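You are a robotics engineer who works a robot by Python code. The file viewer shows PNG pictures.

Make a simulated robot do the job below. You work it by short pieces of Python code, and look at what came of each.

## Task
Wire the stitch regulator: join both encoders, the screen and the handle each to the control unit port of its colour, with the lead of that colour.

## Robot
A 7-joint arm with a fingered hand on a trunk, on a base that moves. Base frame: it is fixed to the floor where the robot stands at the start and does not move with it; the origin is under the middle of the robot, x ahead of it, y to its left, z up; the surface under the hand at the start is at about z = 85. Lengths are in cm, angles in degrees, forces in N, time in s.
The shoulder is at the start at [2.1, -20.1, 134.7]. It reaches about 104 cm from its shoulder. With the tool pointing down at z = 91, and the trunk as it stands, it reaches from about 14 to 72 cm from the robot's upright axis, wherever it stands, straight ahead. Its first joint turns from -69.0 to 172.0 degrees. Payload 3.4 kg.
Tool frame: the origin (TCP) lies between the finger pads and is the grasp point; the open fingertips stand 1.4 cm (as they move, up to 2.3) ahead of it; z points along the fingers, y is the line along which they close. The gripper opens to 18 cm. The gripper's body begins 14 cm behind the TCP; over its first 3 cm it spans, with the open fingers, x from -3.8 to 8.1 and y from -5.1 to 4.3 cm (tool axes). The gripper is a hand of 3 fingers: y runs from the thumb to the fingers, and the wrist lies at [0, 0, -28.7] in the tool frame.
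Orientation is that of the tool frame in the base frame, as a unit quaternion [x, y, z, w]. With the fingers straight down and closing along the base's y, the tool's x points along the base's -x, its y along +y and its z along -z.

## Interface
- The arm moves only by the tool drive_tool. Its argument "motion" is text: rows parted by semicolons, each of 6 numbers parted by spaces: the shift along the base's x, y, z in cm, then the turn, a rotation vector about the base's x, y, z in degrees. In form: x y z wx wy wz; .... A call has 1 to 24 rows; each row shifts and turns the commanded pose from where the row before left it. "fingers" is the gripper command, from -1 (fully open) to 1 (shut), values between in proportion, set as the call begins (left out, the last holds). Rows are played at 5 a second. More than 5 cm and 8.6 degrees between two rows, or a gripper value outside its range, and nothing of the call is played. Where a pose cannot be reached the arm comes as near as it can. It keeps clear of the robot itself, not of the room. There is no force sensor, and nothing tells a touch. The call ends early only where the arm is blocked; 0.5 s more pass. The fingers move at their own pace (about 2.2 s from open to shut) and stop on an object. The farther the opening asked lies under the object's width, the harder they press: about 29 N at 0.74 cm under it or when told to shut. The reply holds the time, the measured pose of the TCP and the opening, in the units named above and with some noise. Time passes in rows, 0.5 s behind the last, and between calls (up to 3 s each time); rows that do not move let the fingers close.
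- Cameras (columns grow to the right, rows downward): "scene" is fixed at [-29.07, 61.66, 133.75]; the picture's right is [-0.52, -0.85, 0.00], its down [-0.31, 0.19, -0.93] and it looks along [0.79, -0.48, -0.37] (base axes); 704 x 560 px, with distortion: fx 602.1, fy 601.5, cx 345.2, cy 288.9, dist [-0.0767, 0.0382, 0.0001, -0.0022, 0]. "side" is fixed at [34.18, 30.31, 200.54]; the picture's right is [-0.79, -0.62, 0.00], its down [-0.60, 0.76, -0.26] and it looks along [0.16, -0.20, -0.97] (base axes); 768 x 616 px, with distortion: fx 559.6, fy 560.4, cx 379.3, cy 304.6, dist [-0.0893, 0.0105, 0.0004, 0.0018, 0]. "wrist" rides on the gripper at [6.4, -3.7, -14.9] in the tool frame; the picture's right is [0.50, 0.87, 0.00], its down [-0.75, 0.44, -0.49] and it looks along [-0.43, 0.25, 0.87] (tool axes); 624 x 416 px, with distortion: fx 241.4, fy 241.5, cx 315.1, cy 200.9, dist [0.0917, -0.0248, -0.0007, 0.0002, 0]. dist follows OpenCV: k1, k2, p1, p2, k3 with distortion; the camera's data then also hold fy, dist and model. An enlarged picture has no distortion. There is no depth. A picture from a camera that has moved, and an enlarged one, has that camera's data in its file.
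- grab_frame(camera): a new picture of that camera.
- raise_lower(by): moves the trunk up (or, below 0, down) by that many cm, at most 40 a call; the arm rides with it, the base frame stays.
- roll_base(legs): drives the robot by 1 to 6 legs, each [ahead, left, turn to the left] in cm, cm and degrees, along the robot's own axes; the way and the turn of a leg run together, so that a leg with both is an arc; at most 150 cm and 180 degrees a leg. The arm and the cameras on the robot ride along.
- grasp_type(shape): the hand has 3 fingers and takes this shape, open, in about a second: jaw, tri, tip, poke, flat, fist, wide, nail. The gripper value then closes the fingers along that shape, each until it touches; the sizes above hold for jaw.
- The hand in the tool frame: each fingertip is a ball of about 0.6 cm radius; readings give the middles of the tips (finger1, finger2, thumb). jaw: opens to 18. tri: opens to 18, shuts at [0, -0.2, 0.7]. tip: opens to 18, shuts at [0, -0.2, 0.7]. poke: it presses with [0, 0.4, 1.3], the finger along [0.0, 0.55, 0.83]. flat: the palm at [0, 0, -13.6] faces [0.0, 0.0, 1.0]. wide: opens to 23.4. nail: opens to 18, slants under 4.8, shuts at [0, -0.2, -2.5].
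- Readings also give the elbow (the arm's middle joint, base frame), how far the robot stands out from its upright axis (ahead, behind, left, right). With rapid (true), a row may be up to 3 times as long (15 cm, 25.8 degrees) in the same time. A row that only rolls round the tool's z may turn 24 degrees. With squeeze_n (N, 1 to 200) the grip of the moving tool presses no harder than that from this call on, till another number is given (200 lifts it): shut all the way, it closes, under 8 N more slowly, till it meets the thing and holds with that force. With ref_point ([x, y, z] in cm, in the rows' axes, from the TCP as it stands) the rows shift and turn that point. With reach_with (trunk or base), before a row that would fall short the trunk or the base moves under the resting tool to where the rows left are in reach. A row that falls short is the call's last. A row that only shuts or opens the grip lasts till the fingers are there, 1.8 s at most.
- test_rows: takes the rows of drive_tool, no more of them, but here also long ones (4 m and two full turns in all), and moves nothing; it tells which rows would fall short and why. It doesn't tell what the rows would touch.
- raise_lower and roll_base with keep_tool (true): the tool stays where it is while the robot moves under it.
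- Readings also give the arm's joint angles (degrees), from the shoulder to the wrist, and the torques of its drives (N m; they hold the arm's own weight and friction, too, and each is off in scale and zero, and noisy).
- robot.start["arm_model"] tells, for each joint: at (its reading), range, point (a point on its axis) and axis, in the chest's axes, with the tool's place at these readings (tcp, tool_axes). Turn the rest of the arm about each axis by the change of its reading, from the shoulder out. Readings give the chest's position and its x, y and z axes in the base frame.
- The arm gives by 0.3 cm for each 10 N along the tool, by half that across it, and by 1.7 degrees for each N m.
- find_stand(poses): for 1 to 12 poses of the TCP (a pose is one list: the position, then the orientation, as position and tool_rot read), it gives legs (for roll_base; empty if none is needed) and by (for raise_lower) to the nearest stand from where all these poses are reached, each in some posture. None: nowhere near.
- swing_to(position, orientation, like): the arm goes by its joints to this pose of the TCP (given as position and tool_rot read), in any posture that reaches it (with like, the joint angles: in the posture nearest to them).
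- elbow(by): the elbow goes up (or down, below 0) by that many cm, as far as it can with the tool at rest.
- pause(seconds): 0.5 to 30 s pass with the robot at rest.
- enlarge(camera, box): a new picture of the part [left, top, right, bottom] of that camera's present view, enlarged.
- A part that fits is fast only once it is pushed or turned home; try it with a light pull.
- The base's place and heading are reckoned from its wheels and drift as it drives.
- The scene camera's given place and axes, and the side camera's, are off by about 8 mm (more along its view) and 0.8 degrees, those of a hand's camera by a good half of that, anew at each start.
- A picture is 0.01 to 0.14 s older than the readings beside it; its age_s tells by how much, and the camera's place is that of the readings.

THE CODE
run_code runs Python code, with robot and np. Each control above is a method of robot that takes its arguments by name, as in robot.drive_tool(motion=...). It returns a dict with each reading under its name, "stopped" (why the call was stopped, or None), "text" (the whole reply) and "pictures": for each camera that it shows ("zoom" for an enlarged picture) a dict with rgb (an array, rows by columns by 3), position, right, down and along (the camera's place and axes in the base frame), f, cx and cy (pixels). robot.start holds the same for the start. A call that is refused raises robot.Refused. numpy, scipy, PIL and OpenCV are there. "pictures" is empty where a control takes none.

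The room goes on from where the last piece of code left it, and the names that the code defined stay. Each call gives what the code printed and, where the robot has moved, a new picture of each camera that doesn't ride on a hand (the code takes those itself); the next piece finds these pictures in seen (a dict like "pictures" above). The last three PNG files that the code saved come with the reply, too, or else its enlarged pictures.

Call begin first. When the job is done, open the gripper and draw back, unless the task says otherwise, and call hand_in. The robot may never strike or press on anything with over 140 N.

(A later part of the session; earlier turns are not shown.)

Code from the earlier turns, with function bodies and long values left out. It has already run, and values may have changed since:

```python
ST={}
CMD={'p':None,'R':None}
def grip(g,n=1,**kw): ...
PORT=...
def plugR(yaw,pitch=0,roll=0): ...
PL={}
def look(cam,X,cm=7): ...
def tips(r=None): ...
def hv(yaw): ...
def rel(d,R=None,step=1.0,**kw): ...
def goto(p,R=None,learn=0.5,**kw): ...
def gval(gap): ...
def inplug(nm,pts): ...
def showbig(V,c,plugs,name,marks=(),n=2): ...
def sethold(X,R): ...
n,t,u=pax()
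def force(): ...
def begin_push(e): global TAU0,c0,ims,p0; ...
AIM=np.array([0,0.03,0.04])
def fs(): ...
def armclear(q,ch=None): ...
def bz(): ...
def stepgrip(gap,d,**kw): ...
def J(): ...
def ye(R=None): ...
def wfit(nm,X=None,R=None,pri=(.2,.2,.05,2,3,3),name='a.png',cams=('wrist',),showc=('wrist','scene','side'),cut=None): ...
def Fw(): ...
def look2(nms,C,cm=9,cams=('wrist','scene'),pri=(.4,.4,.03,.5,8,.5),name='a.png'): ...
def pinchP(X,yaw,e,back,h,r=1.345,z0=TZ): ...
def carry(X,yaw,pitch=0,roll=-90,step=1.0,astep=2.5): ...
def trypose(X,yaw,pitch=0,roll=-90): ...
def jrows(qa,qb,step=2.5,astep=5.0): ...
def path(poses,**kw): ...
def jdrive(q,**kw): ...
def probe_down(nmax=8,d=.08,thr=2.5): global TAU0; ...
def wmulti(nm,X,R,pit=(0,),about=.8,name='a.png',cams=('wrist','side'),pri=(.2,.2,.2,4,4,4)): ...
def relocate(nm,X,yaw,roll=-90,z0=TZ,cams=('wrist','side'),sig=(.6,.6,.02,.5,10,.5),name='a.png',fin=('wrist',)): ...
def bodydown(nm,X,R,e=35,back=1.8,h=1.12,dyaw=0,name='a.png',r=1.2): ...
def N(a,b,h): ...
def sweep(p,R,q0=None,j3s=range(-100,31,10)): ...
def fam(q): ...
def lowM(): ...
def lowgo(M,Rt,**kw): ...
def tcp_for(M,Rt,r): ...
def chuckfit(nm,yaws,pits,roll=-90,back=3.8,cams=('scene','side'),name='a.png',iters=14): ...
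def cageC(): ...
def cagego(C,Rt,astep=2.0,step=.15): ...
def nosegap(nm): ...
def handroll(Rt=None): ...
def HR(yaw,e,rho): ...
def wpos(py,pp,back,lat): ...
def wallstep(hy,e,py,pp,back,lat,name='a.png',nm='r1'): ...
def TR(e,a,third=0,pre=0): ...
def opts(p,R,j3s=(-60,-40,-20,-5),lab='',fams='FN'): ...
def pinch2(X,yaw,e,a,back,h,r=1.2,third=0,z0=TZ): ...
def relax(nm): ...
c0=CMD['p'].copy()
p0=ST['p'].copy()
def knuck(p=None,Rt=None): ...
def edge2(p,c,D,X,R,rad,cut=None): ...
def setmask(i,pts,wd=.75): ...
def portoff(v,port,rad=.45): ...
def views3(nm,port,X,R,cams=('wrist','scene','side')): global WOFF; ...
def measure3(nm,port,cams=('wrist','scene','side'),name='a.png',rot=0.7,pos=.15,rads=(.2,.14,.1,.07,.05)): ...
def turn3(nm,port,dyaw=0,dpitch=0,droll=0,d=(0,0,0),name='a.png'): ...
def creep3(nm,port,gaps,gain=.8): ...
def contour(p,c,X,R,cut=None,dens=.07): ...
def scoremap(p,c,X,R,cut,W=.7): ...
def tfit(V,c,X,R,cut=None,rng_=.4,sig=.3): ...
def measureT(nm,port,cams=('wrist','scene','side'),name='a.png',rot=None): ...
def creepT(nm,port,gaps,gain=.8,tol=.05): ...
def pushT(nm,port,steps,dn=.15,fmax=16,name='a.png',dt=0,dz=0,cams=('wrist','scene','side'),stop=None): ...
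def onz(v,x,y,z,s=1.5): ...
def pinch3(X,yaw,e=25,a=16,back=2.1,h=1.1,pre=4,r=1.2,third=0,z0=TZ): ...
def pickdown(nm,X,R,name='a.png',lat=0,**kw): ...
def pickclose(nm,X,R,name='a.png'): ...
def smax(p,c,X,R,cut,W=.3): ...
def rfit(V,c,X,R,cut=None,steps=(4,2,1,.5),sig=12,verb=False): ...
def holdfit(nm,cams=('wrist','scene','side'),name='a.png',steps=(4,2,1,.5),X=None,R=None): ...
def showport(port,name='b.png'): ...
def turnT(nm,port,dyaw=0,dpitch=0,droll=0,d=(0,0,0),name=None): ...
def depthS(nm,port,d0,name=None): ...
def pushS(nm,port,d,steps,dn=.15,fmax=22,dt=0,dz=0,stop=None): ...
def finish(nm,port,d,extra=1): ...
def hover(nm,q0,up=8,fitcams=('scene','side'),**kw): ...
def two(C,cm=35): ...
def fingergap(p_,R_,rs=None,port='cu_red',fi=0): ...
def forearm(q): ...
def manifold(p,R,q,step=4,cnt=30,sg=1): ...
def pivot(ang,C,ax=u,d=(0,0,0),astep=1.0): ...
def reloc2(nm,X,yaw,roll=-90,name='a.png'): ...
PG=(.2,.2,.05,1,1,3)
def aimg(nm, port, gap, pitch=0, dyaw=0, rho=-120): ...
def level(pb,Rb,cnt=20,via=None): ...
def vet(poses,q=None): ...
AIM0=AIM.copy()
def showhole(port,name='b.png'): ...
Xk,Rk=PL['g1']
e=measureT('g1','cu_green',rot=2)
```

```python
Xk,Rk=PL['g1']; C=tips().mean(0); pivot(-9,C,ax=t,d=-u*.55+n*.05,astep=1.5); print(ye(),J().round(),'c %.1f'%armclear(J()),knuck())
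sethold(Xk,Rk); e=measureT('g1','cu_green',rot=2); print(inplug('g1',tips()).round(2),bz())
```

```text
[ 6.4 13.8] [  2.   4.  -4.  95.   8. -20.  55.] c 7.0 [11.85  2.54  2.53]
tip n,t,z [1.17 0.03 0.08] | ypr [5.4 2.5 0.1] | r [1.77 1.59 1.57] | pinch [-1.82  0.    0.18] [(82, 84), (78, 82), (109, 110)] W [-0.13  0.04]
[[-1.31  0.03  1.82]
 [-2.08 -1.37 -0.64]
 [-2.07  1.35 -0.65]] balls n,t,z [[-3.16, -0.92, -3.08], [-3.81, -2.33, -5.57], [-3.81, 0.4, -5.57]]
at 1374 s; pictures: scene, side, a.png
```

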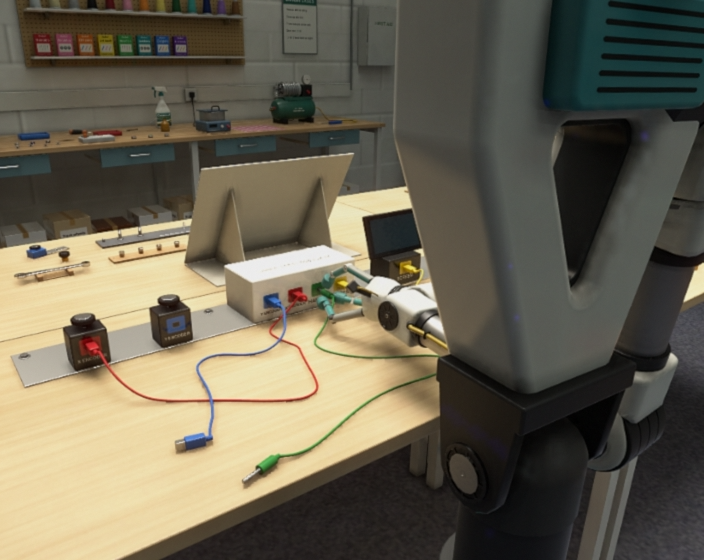

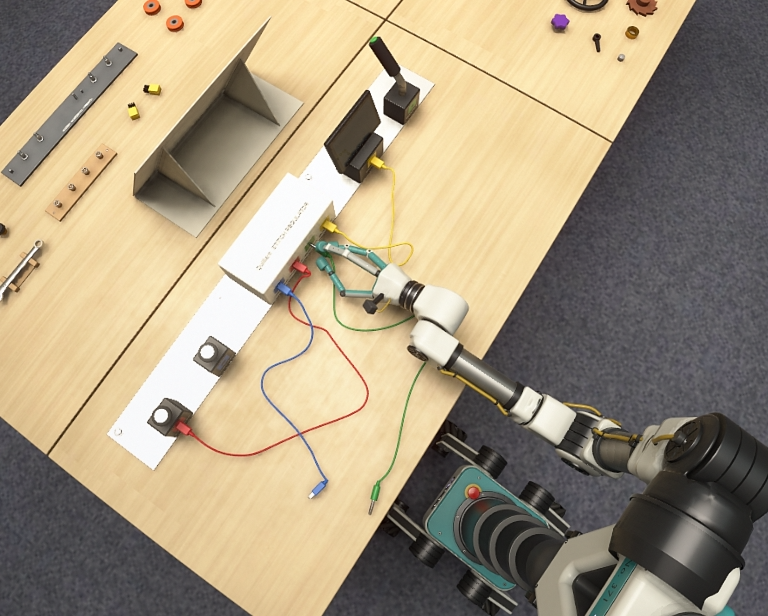

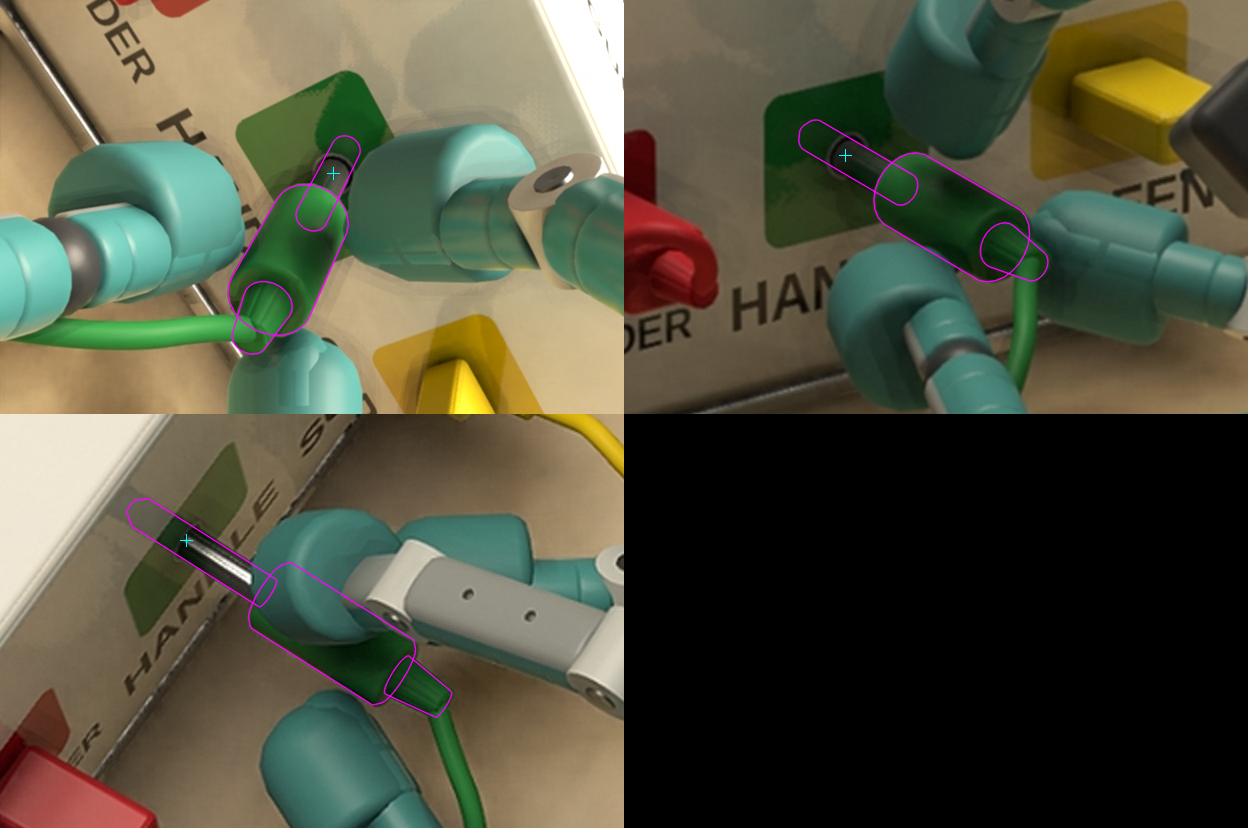

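```python
Xk,Rk=PL['g1']; rel(-n*.15,step=.1); grip(gval(1.0),6,squeeze_n=5); grip(gval(.5),4,squeeze_n=12); print(fs())
sethold(Xk,plugR(5.3,1,0)); e=measureT('g1','cu_green',rot=2,name=None); begin_push(e*[1,0,0])
e=pushT('g1','cu_green',5,dn=.2,fmax=16,stop=2.3); print(fs())
```

```text
gap 1.15 tips [[1.04, 0.66, 0.75], [-1.11, 0.6, 0.65], [0.02, -1.26, 0.71]] pos [np.float64(67.88730188292567), np.float64(4.794973731497914), np.float64(89.62218419034484)]
gap 1.09 tips [[1.04, 0.66, 0.75], [-0.89, 0.52, 0.71], [-0.01, -1.1, 0.73]] pos [np.float64(67.88730188292567), np.float64(4.814973731497914), np.float64(89.62218419034484)]
r [1.23 1.03 1.1 ] s [ 0.05 -0.01 -0.01] z [0.75 0.71 0.73] gap 1.09
tip n,t,z [1.17 0.04 0.09] | ypr [6.8 2.  0.1] | r [1.23 1.03 1.1 ] | pinch [-1.98 -0.03  0.02] [(43, 45), (52, 53), (98, 98)] W [-0.16 -0.04]
tip n,t,z [1.24 0.02 0.09] | ypr [6.9 2.  0.2] | r [1.08 0.97 1.1 ] | pinch [-1.99  0.21  0.04] [(46, 47), (53, 54), (105, 106)] W [-0.15 -0.  ]
      cmd [ 1.37 -0.    0.  ] moved [1.26 0.17 0.05] F [ 4.7 -0.4 -0.2]
tip n,t,z [1.23 0.04 0.08] | ypr [6.8 2.  0.1] | r [1.08 0.97 1.1 ] | pinch [-1.94  0.21  0.06] [(46, 47), (49, 49), (102, 105)] W [-0.15 -0.  ]
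      cmd [ 1.57 -0.    0.  ] moved [1.3  0.2  0.06] F [ 6.8  0.3 -0.7]
tip n,t,z [1.52 0.05 0.15] | ypr [6.8 2.  0.1] | r [1.08 1.05 1.1 ] | pinch [-1.98  0.27  0.09] [(44, 45), (46, 47), (101, 101)] W [-0.1  -0.04]
      cmd [ 1.77 -0.    0.  ] moved [1.57 0.29 0.18] F [7.2 0.4 0.3]
tip n,t,z [1.72 0.03 0.06] | ypr [6.8 2.  0.1] | r [1.08 1.05 1.1 ] | pinch [-2.06  0.2   0.05] [(45, 47), (48, 50), (94, 95)] W [-0.01  0.01]
      cmd [ 1.97 -0.    0.  ] moved [1.69 0.19 0.04] F [ 8.6  0.2 -1.2]
tip n,t,z [1.78 0.07 0.13] | ypr [ 6.6  2.  -0. ] | r [1.08 1.05 1.1 ] | pinch [-2.01  0.04 -0.06] [(42, 45), (49, 49), (89, 90)] W [-0.06  0.01]
      cmd [ 2.17 -0.    0.  ] moved [1.81 0.1  0.02] F [8.4 1.2 0.3]
r [1.08 1.05 1.1 ] s [-0.01  0.05 -0.01] z [0.64 0.68 0.73] gap 1.12
at 1383 s; pictures: scene, side, a.png
```

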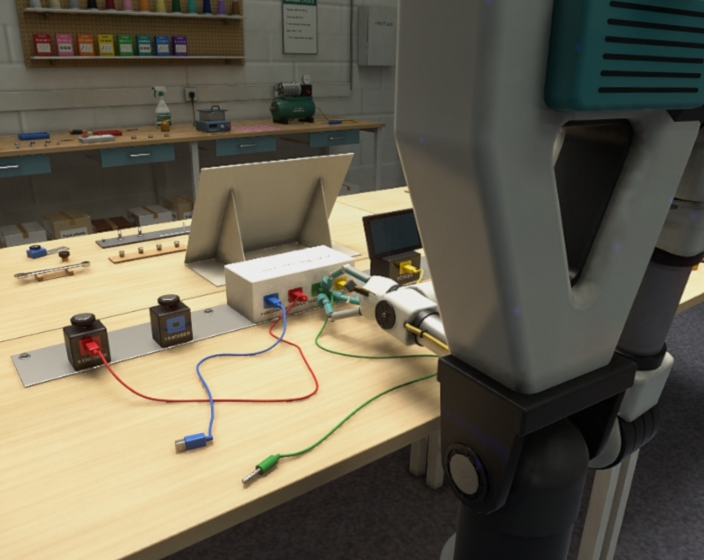

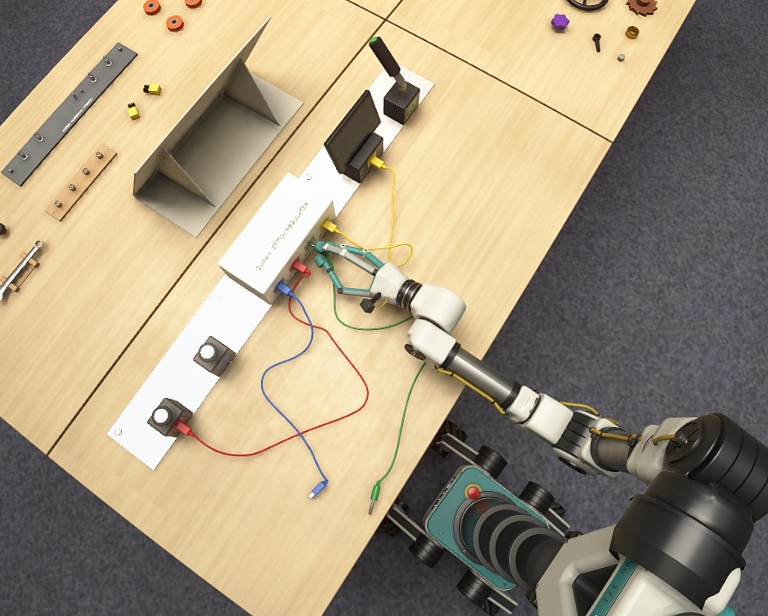

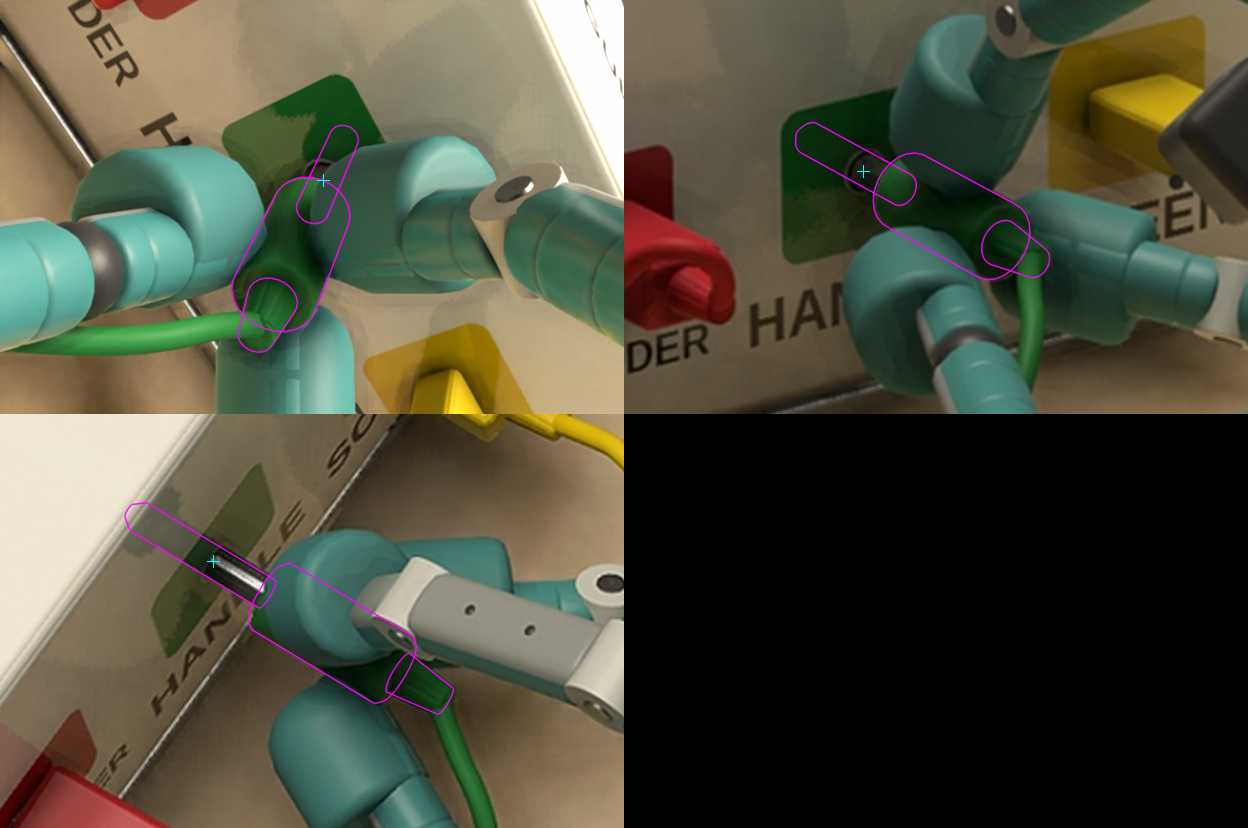

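```python
PL['g1']=(PL['g1'][0],plugR(5.5,.7,0)); sethold(*PL['g1'])
e=pushT('g1','cu_green',7,dn=.2,fmax=19,stop=2.85); print(fs())
```

```text
tip n,t,z [1.88 0.02 0.03] | ypr [5.5 0.7 0. ] | r [1.08 1.05 1.1 ] | pinch [-1.96  0.06 -0.03] [(43, 45), (48, 49), (85, 87)] W [-0.18  0.21]
      cmd [ 2.37 -0.    0.  ] moved [1.95 0.16 0.06] F [10.8  0.6  0.2]
tip n,t,z [ 1.97  0.   -0.04] | ypr [5.8 0.6 0.2] | r [1.08 1.05 1.1 ] | pinch [-1.96  0.13  0.07] [(42, 43), (46, 49), (84, 84)] W [-0.07 -0.08]
      cmd [ 2.57 -0.    0.  ] moved [2.04 0.18 0.1 ] F [13.5  0.3 -0.5]
tip n,t,z [2.07 0.03 0.  ] | ypr [5.7 0.5 0.1] | r [0.93 1.05 1.1 ] | pinch [-1.89  0.11  0.02] [(43, 45), (45, 46), (79, 80)] W [-0.16  0.07]
      cmd [ 2.77 -0.    0.  ] moved [2.22 0.25 0.15] F [17.   0.2 -1. ]
tip n,t,z [2.41 0.06 0.01] | ypr [5.8 0.6 0.2] | r [0.93 1.05 1.1 ] | pinch [-1.89  0.03 -0.06] [(43, 44), (45, 46), (72, 72)] W [ 0.01 -0.08]
      cmd [ 2.97 -0.    0.  ] moved [2.56 0.2  0.08] F [15.5  0.5 -0.6]
tip n,t,z [2.62 0.04 0.07] | ypr [5.7 0.7 0.2] | r [0.93 1.11 1.1 ] | pinch [-1.81  0.1  -0.17] [(40, 41), (44, 44), (66, 67)] W [-0.06 -0.05]
      cmd [ 3.17 -0.    0.  ] moved [2.84 0.26 0.04] F [15.1  0.2 -1.1]
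tip n,t,z [2.81 0.06 0.03] | ypr [5.7 0.7 0.2] | r [0.93 1.13 1.1 ] | pinch [-1.82  0.05 -0.06] [(40, 41), (40, 41), (68, 68)] W [-0.14  0.01]
      cmd [ 3.37 -0.    0.  ] moved [3.01 0.26 0.08] F [18.   0.3 -2.4]
tip n,t,z [2.91 0.04 0.02] | ypr [5.6 0.8 0.1] | r [0.93 1.08 1.1 ] | pinch [-1.69  0.16 -0.13] [(30, 30), (27, 27), (56, 57)] W [-0.05 -0.02]
      cmd [ 3.57 -0.    0.  ] moved [3.26 0.32 0.02] F [17.4  0.9 -2.1]
r [0.92 1.07 1.1 ] s [ 0.13  0.1  -0.01] z [0.67 0.7  0.73] gap 1.11
at 1389 s; pictures: scene, side, a.png
```

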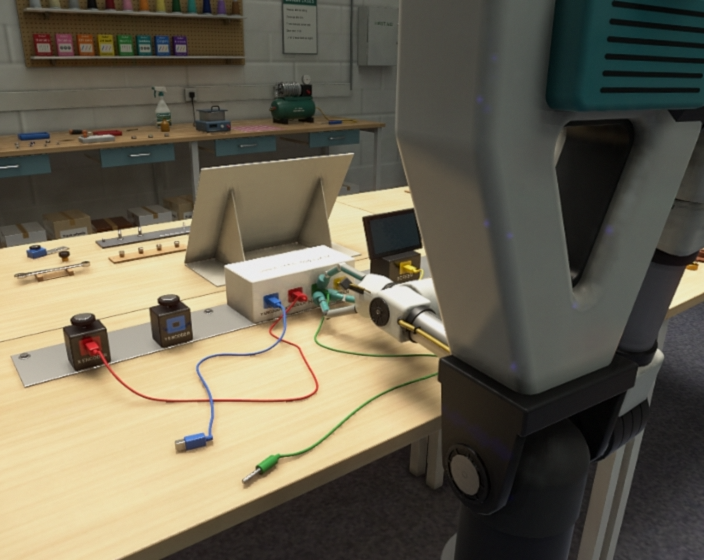

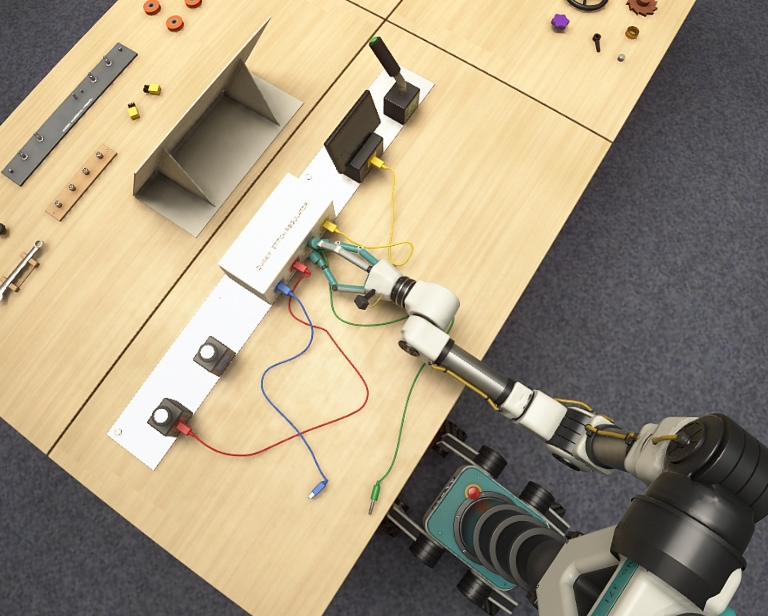

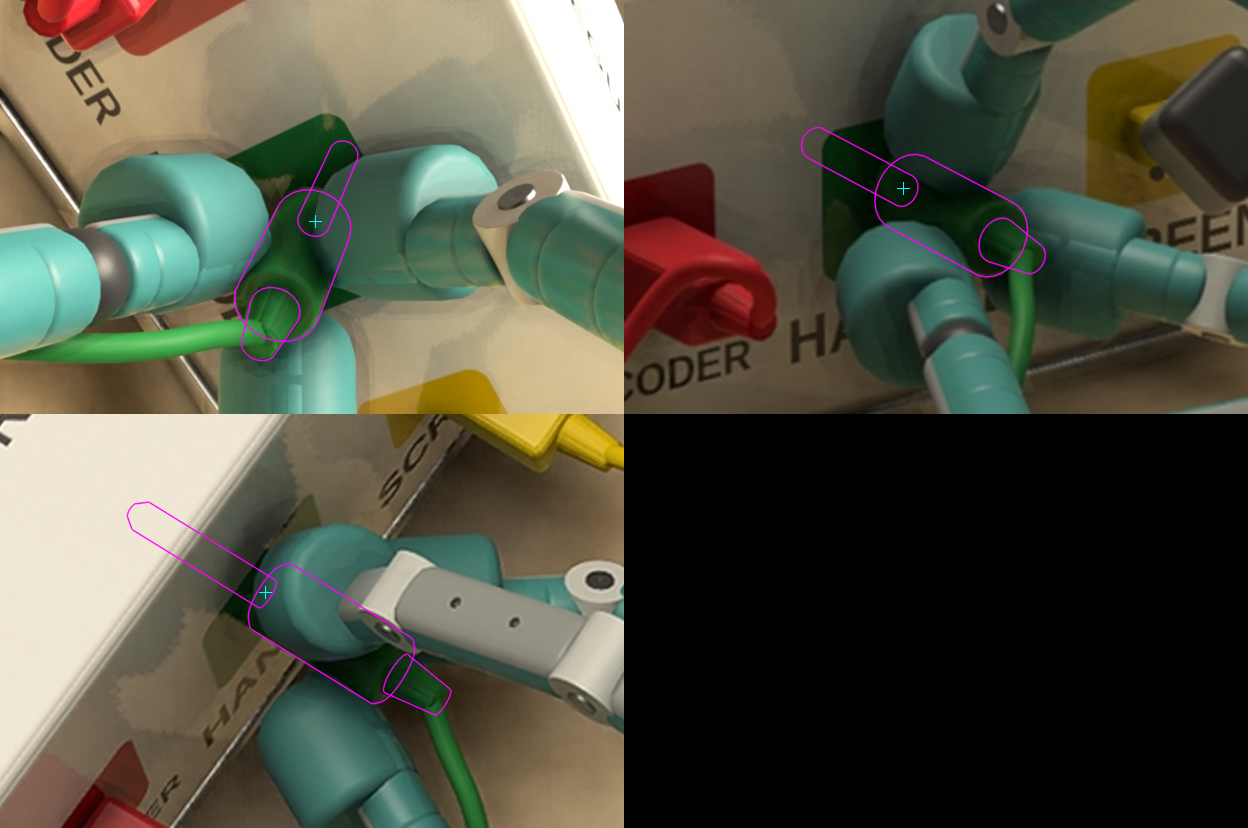

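```python
e=pushT('g1','cu_green',1,dn=.15,fmax=25,name=None)
lag=(CMD['p']-c0)@n-(ST['p']-p0)@n; rel(-n*(lag-.05),step=.1); e=measureT('g1','cu_green',name=None); print('unloaded',force())
rel(-n*.3,step=.1); e=measureT('g1','cu_green',name=None); print('pulled',force()); rel(n*.15,step=.1)
Xk,Rk=PL['g1']; stepgrip(2.2,-n*.25,squeeze_n=10); grip(gval(2.2),3); rel(-n*.8,step=.25); sethold(Xk,Rk); e=measureT('g1','cu_green',rot=1.5)
```

```text
tip n,t,z [2.98 0.08 0.03] | ypr [5.8 0.6 0.2] | r [0.93 1.08 1.1 ] | pinch [-1.74  0.13 -0.13] [(40, 41), (37, 38), (61, 61)] W [-0.05 -0.02]
      cmd [ 3.72 -0.    0.  ] moved [3.28 0.32 0.04] F [19.2  0.8 -1.6]
tip n,t,z [2.97 0.1  0.06] | ypr [5.8 0.6 0.2] | r [0.93 1.08 1.1 ] | pinch [-1.76  0.13 -0.13] [(39, 40), (37, 38), (61, 61)] W [0.01 0.08]
unloaded [12.   0.2 -1. ]
tip n,t,z [2.98 0.09 0.06] | ypr [5.7 0.7 0.3] | r [1.07 1.16 1.1 ] | pinch [-1.86  0.07 -0.1 ] [(41, 42), (39, 40), (67, 67)] W [-0.02 -0.04]
pulled [ 1.7  1.4 -0.5]
r [1.74 1.74 1.76] s [ 0.02 -0.09  0.03] z [0.69 0.66 0.79] gap 2.14 [1.2 0.3 0.8]
    balls n,t,z [[-1.6, -0.69, -3.19], [-2.19, -2.25, -5.64], [-2.17, 0.85, -5.74]]
gap 2.14 tips [[1.5, 0.89, 0.69], [-1.46, 0.95, 0.66], [0.03, -1.76, 0.79]] pos [np.float64(69.61730188292567), np.float64(5.3749737314979145), np.float64(89.62218419034484)]
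tip n,t,z [2.96 0.06 0.11] | ypr [ 5.5  1.3 -0.1] | r [1.74 1.74 1.76] | pinch [-2.85  0.08 -0.08] [(55, 56), (65, 65), (65, 66)] W [-0.03 -0.03]
at 1397 s; pictures: scene, side, a.png
```

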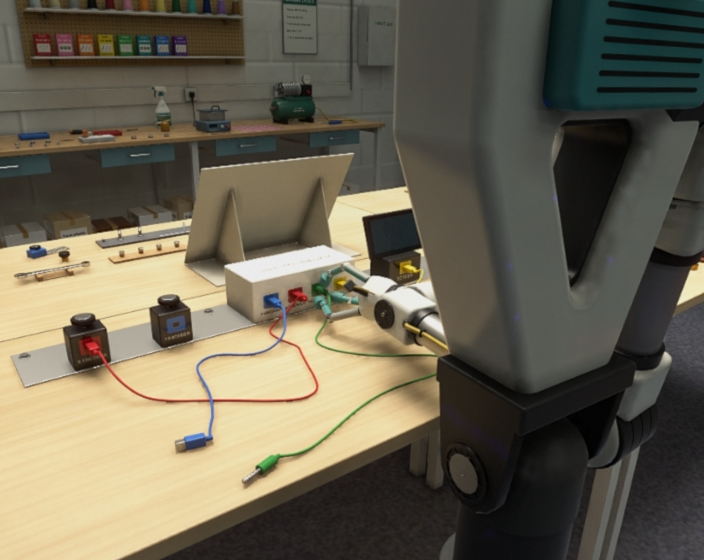

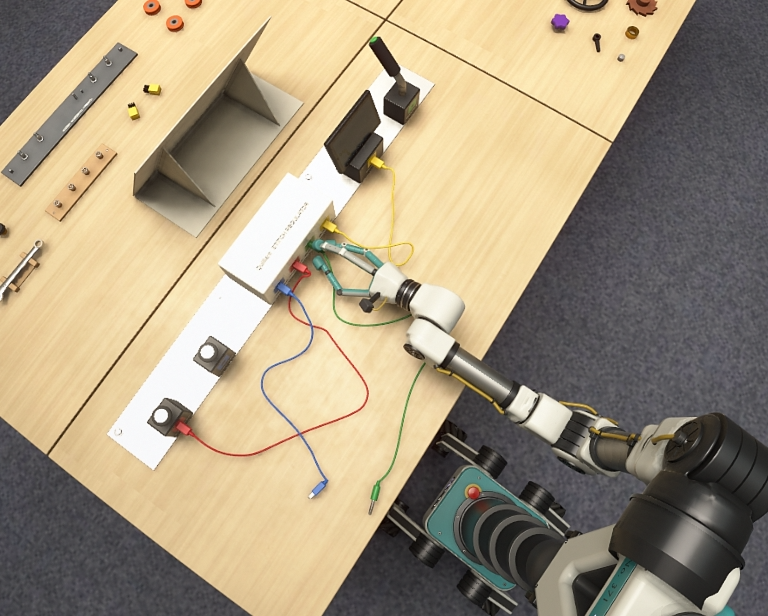

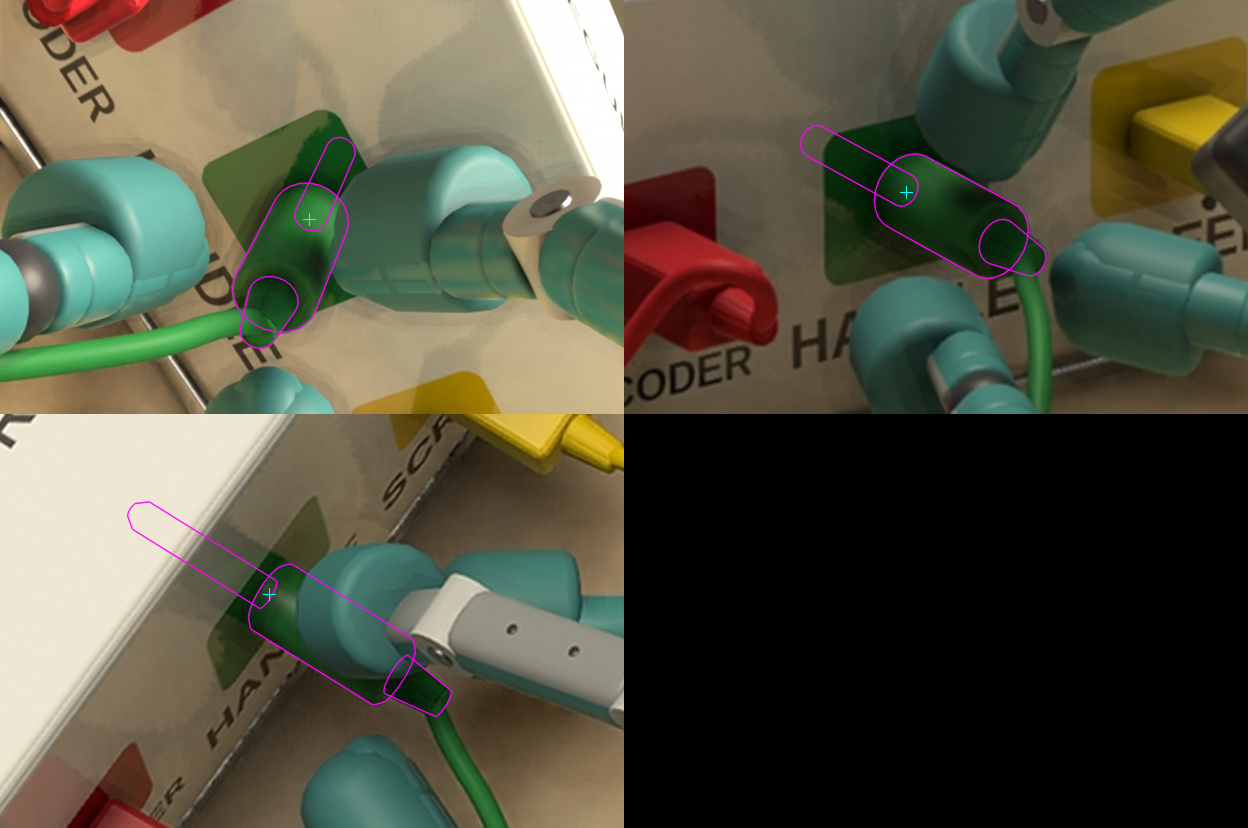

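```python
grip(gval(2.6),3); rel(-n*.8+u*1.5,step=.4); rel(-n*2+u*3,step=.8); rel(-n*4+u*8,step=2); print(J().round())
V=[look(k_,PORT['cu_green']-n*1,6) for k_ in ('scene','side')]; showbig(V,'g',[(PORT['cu_green'],plugR(5,0,0))],'a.png')
X,R=PL['b2']; X,R=wfit('b2',X,R,pri=(.2,.2,.05,1,3,1),name='b.png',cams=('scene','side'),showc=('scene','side'))
X,R=PL['g2']; X,R=wfit('g2',X,R,pri=PG,name=None,cams=('scene','side'),showc=('scene','side'))
```

```text
gap 2.47 tips [[1.67, 0.95, 0.82], [-1.51, 1.07, 0.78], [-0.05, -1.99, 0.74]] pos [np.float64(68.82730188292567), np.float64(5.1649737314979145), np.float64(89.60218419034484)]
[ -4.   6.  -4. 121.   4. -40.  61.]
front [-29.59  40.88   0.8 ] ypr [ 83.   -0.1 -90.6] n [140, 105] | balls [[-36.45, -17.59, -28.73], [-38.26, -14.99, -28.43], [-34.99, -14.75, -27.54]] h [18.77 16.17 15.91]
front [-40.15  35.43   0.63] ypr [112.1  -1.   -0.1] n [106, 136] | balls [[-43.9, -18.93, 17.34], [-45.31, -17.81, 14.71], [-42.02, -18.62, 14.51]] h [18.77 16.17 15.91]
at 1402 s; pictures: scene, side, a.png, b.png
```

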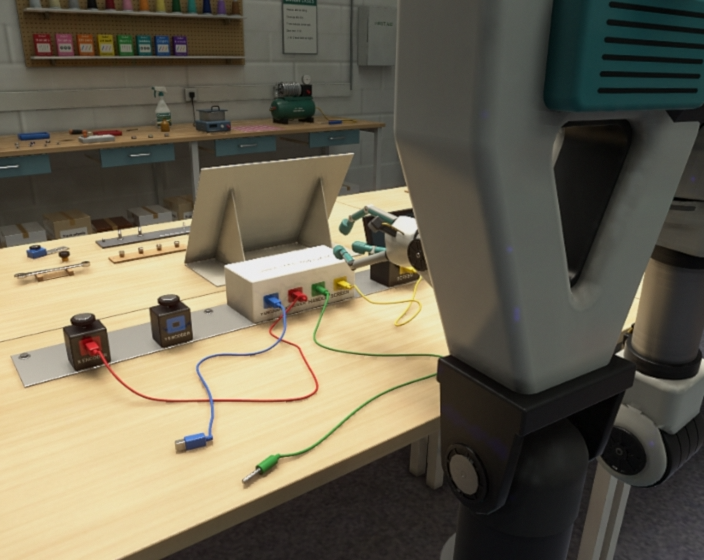

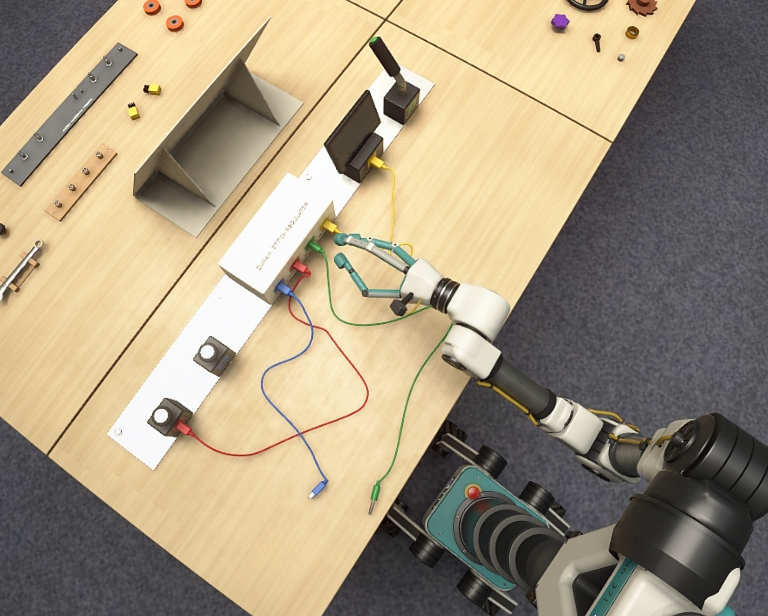

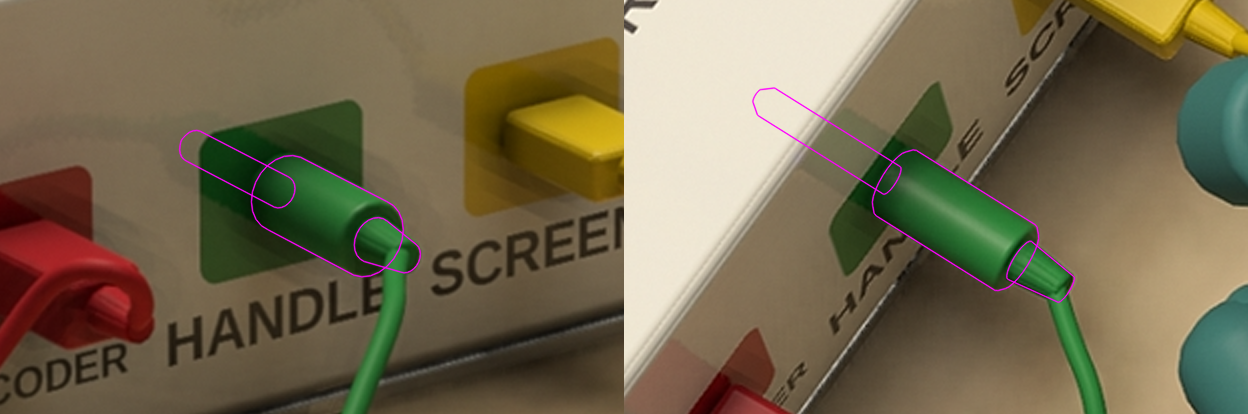

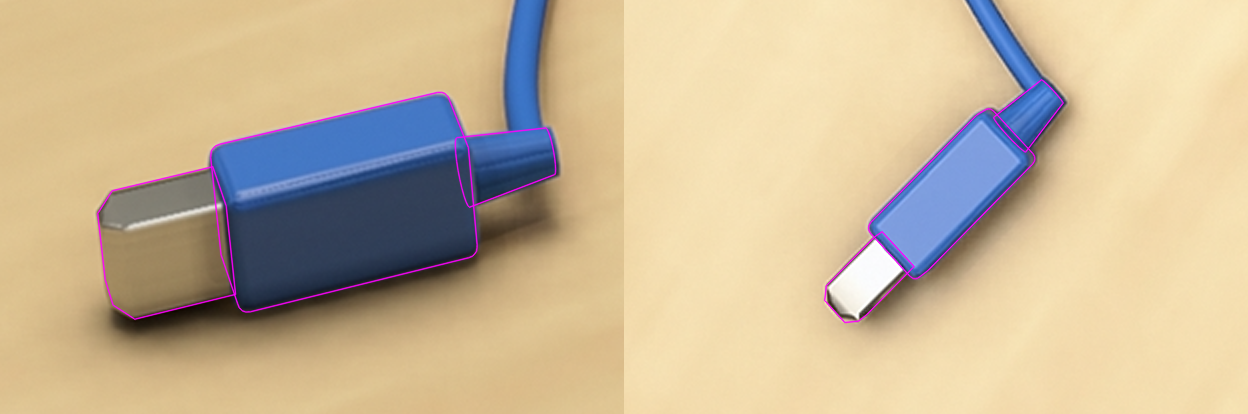

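```python
AIM[:]=AIM0; grip(gval(2.4),3,squeeze_n=10)
X,R=PL['b2']; P,Rt=pinch3(X,83,back=1.3); opts(P,Rt,j3s=(-60,-40,-20))
poses=level(P+u*9,Rt,20); vet(poses)
```

```text
gap 2.3 tips [[1.5, 0.89, 0.62], [-1.54, 0.92, 0.7], [0.01, -1.9, 0.78]] pos [np.float64(61.81730188292567), np.float64(4.6649737314979145), np.float64(102.17218419034485)]
-- 
   [  8  32 -60 118  28 -28  57] m26 c9.2 [  6. -10. 101.]
   [  18   36  -60  101 -111   19 -155] m17 c5.2 [ 11. -12. 104.]
   [ -5  19 -40 119  41 -43  32] m25 c8.3 [-1. -2. 98.]
   [   3   26  -40  101 -111   33 -170] m2 c4.2 [  4.  -7. 100.]
   [-15  -5 -20 120  42 -65   8] m18 c8.3 [-7. 13. 97.]
   [  -9   10  -20  102 -117   51  177] m-5 c3.6 [-3.  3. 97.]
[ -7  25 -17 123  -1 -34  83] e0.00 m21 c16.8
[ -5  39 -30 124  -8 -30 101] e0.00 m20 c14.7
[ -1  44 -41 126  -8 -28 104] e0.00 m18 c14.4
[  6  47 -52 127  -7 -27 105] e0.00 m17 c14.2
[ 15  47 -64 127  -3 -26 103] e0.00 m17 c14.4
[ 24  45 -74 127   3 -27  98] e0.00 m17 c14.8
[ 28  41 -78 126  10 -28  92] e0.00 m18 c15.5
at 1403 s; pictures: scene, side
```

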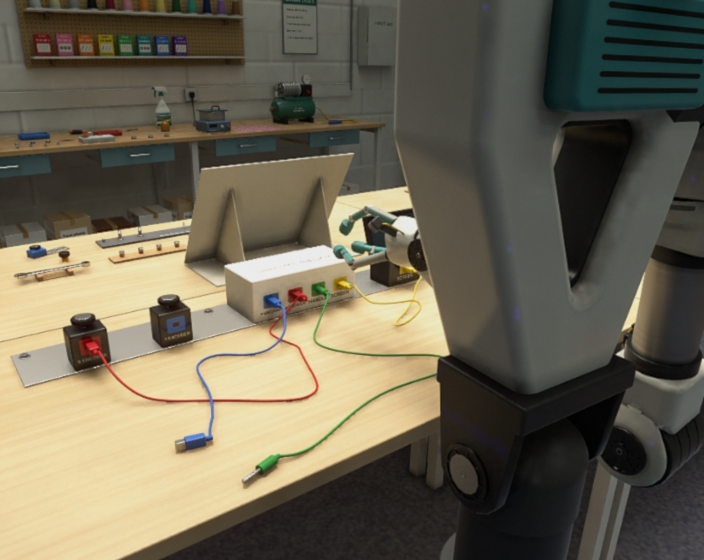

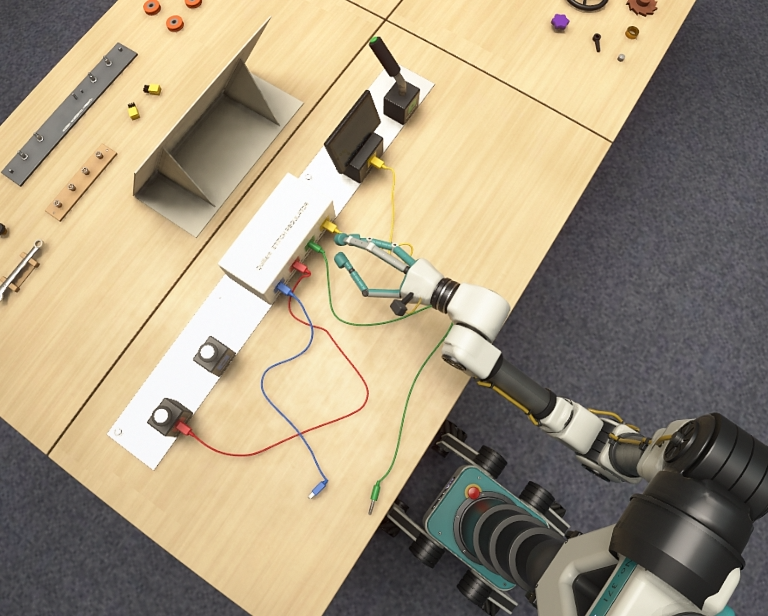

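```python
path(poses); goto(P+u*2.4,Rt,step=1); goto(P+u*1.7,Rt,step=.4); print(J().round(),'c %.1f'%armclear(J()))
X,R=wfit('b2',X,R,pri=(.2,.2,.05,1,3,1))
```

```text
[ -0.  21. -43. 131.  34. -52.  46.] [38.9 42.7 95.9] [67.1 25.2] err [-0.02 -0.08 -0.05] c 17.9
[ -2.  22. -44. 121.  37. -42.  39.] c 10.4
front [-29.53  41.04   0.81] ypr [ 83.7   1.3 -91.4] n [82] | balls [[-0.58, -4.21, -0.64], [-2.05, -1.72, -1.58], [-1.01, -1.88, 1.46]] h [5.02 2.52 2.63]
at 1410 s; pictures: scene, side, a.png
```

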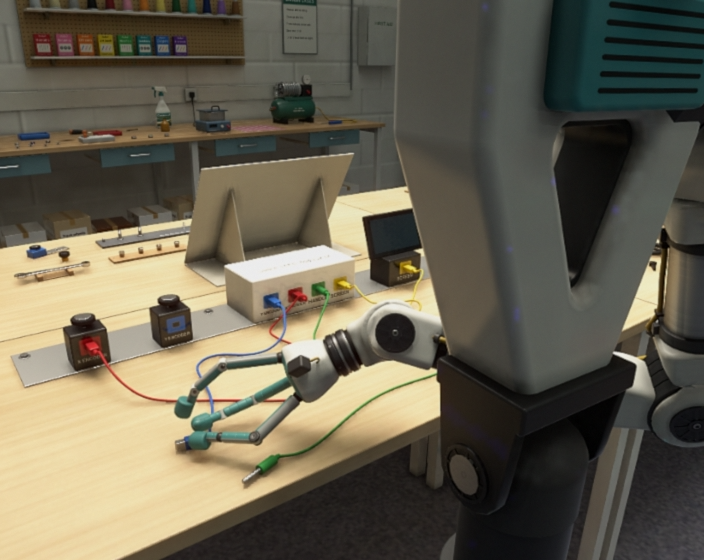

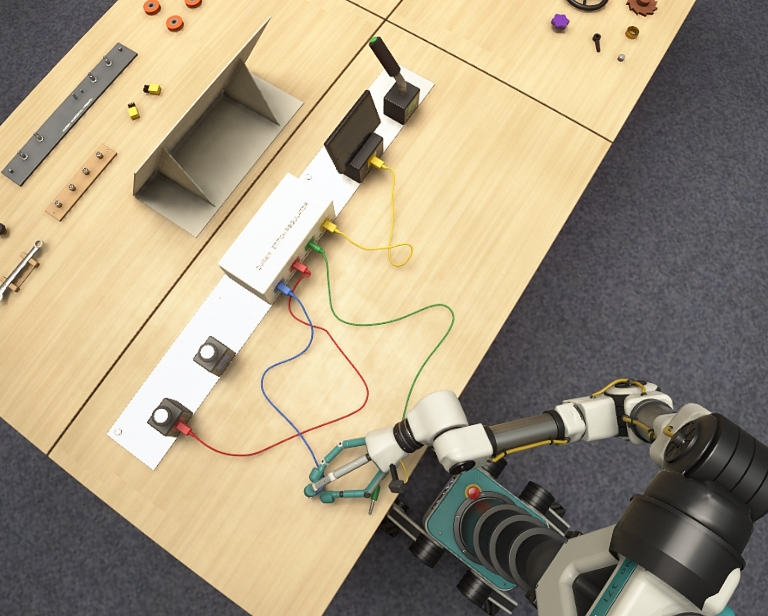

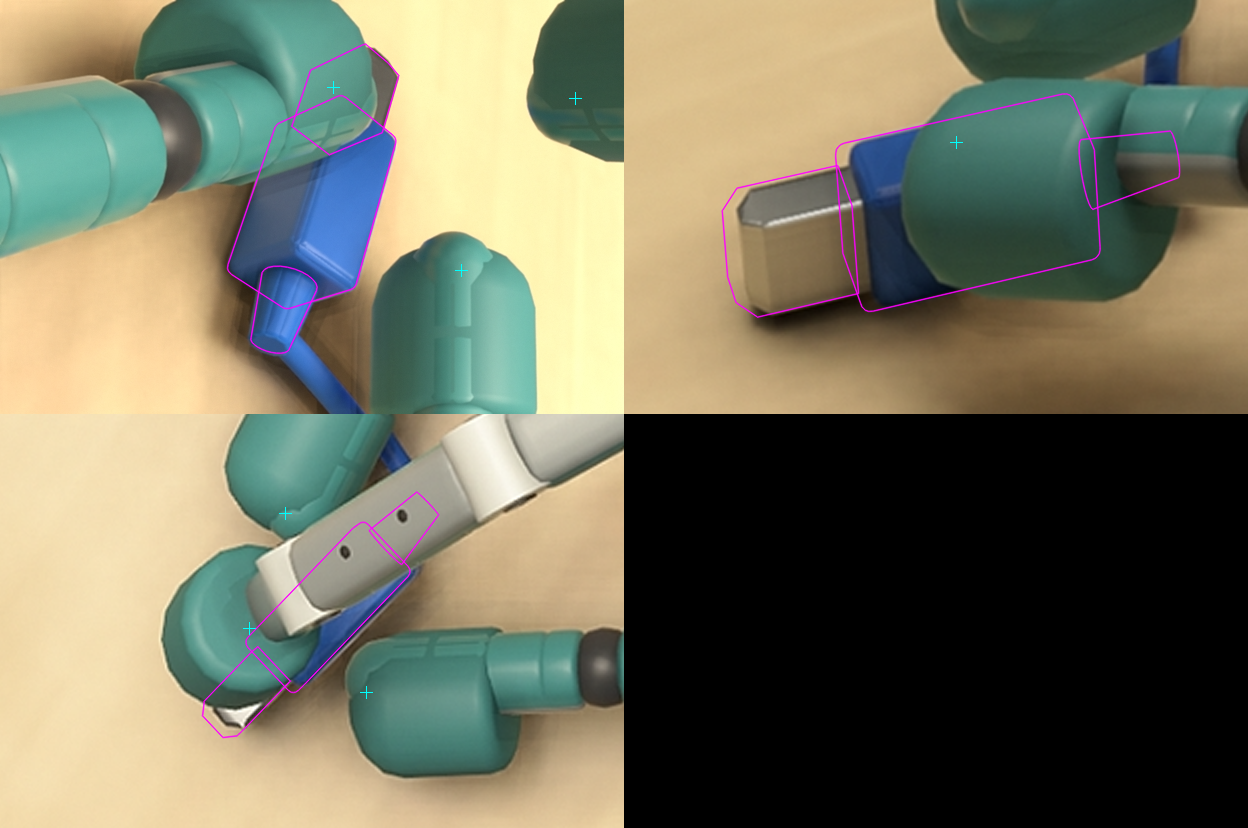

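```python
X,R=pickdown('b2',X,R,back=1.25)
```

```text
front [-29.53  41.04   0.77] ypr [ 83.4   1.  -93.1] n [99] | balls [[-0.15, -3.21, -0.51], [-1.6, -0.69, -1.4], [-0.6, -0.94, 1.65]] h [4.   1.51 1.61]
front [-29.36  41.     0.77] ypr [ 84.2   0.9 -95.4] n [104] | balls [[-0.2, -2.58, -0.66], [-1.66, -0.03, -1.43], [-0.62, -0.4, 1.59]] h [3.4  0.91 1.01]
front [-29.5   40.9    0.75] ypr [ 84.8   1.  -95.5] n [110] | balls [[-0.17, -2.64, -0.71], [-1.54, -0.22, -1.49], [-0.57, -0.47, 1.55]] h [3.45 1.09 1.06]
r [1.74 1.69 1.9 ] s [ 0.02 -0.16  0.01] z [0.62 0.73 0.78] gap 2.29 [-2.2 -4.2  0.9] mid [-1.05 -0.34  0.03] [10.16  1.14  1.82]
at 1414 s; pictures: scene, side, a.png
```

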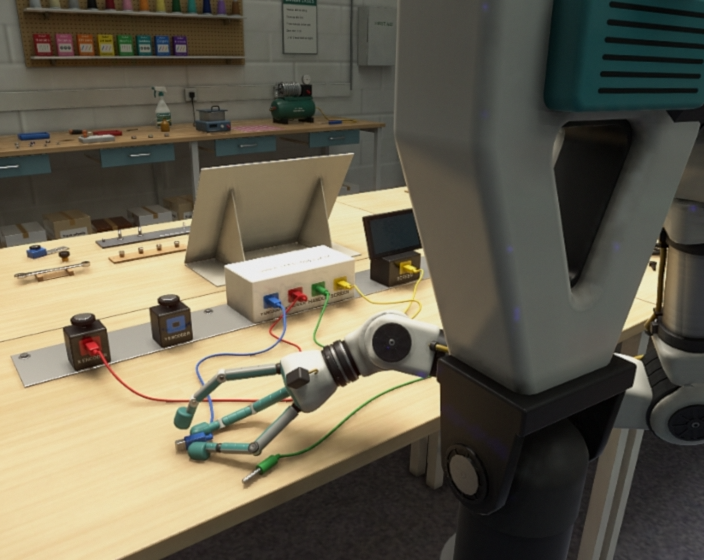

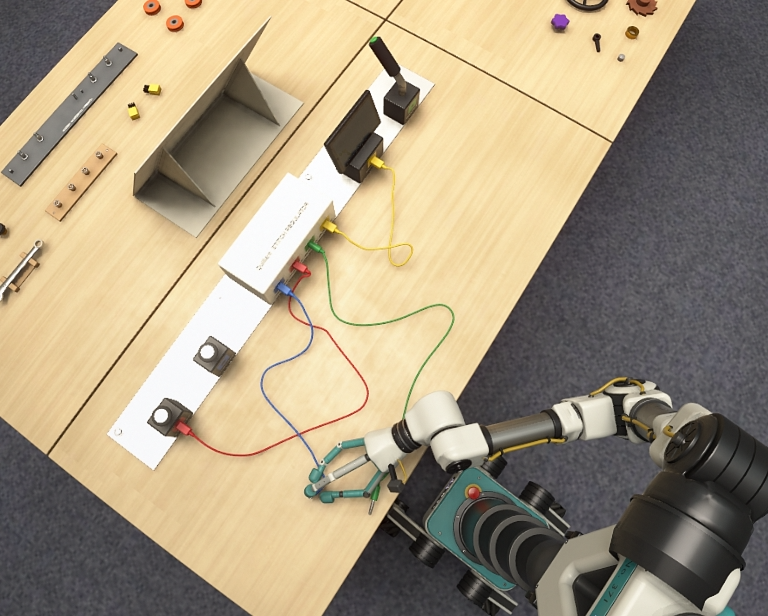

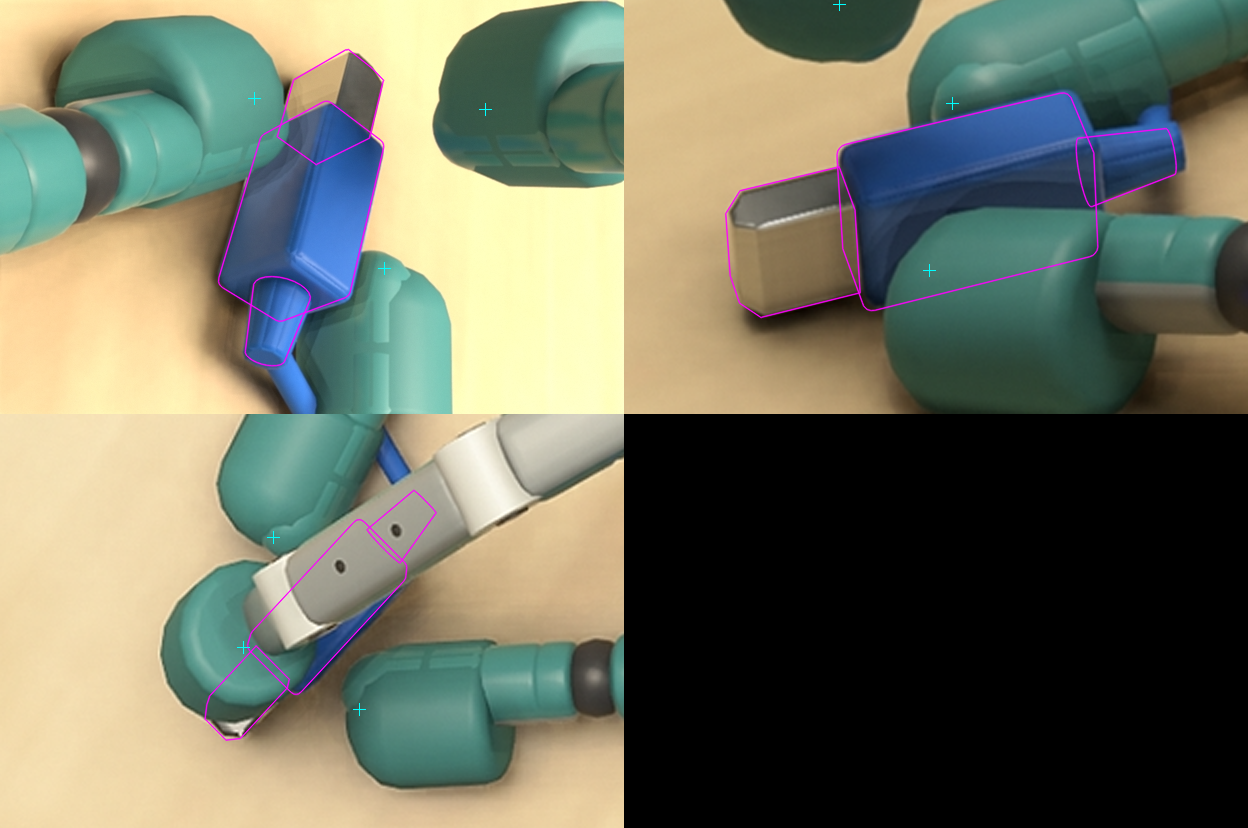

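```python
for i in range(2):
    rel(-hv(84)*.42-u*.06,step=.12); X,R=wfit('b2',X,R,pri=(.2,.2,.05,2,3,2),cams=('wrist','scene','side'),name='a.png' if i else None)
```

```text
front [-29.58  40.63   0.76] ypr [ 83.2  -1.5 -93.1] n [99, 73, 35] | balls [[-0.4, -2.55, -0.66], [-1.76, -0.08, -1.56], [-0.76, -0.26, 1.49]] h [3.36 0.97 0.96]
front [-29.68  40.33   0.77] ypr [ 83.6  -1.4 -91.1] n [75, 74, 28] | balls [[-0.42, -2.51, -0.67], [-1.78, -0.07, -1.64], [-0.77, -0.14, 1.41]] h [3.3  0.91 0.9 ]
at 1417 s; pictures: scene, side, a.png
```

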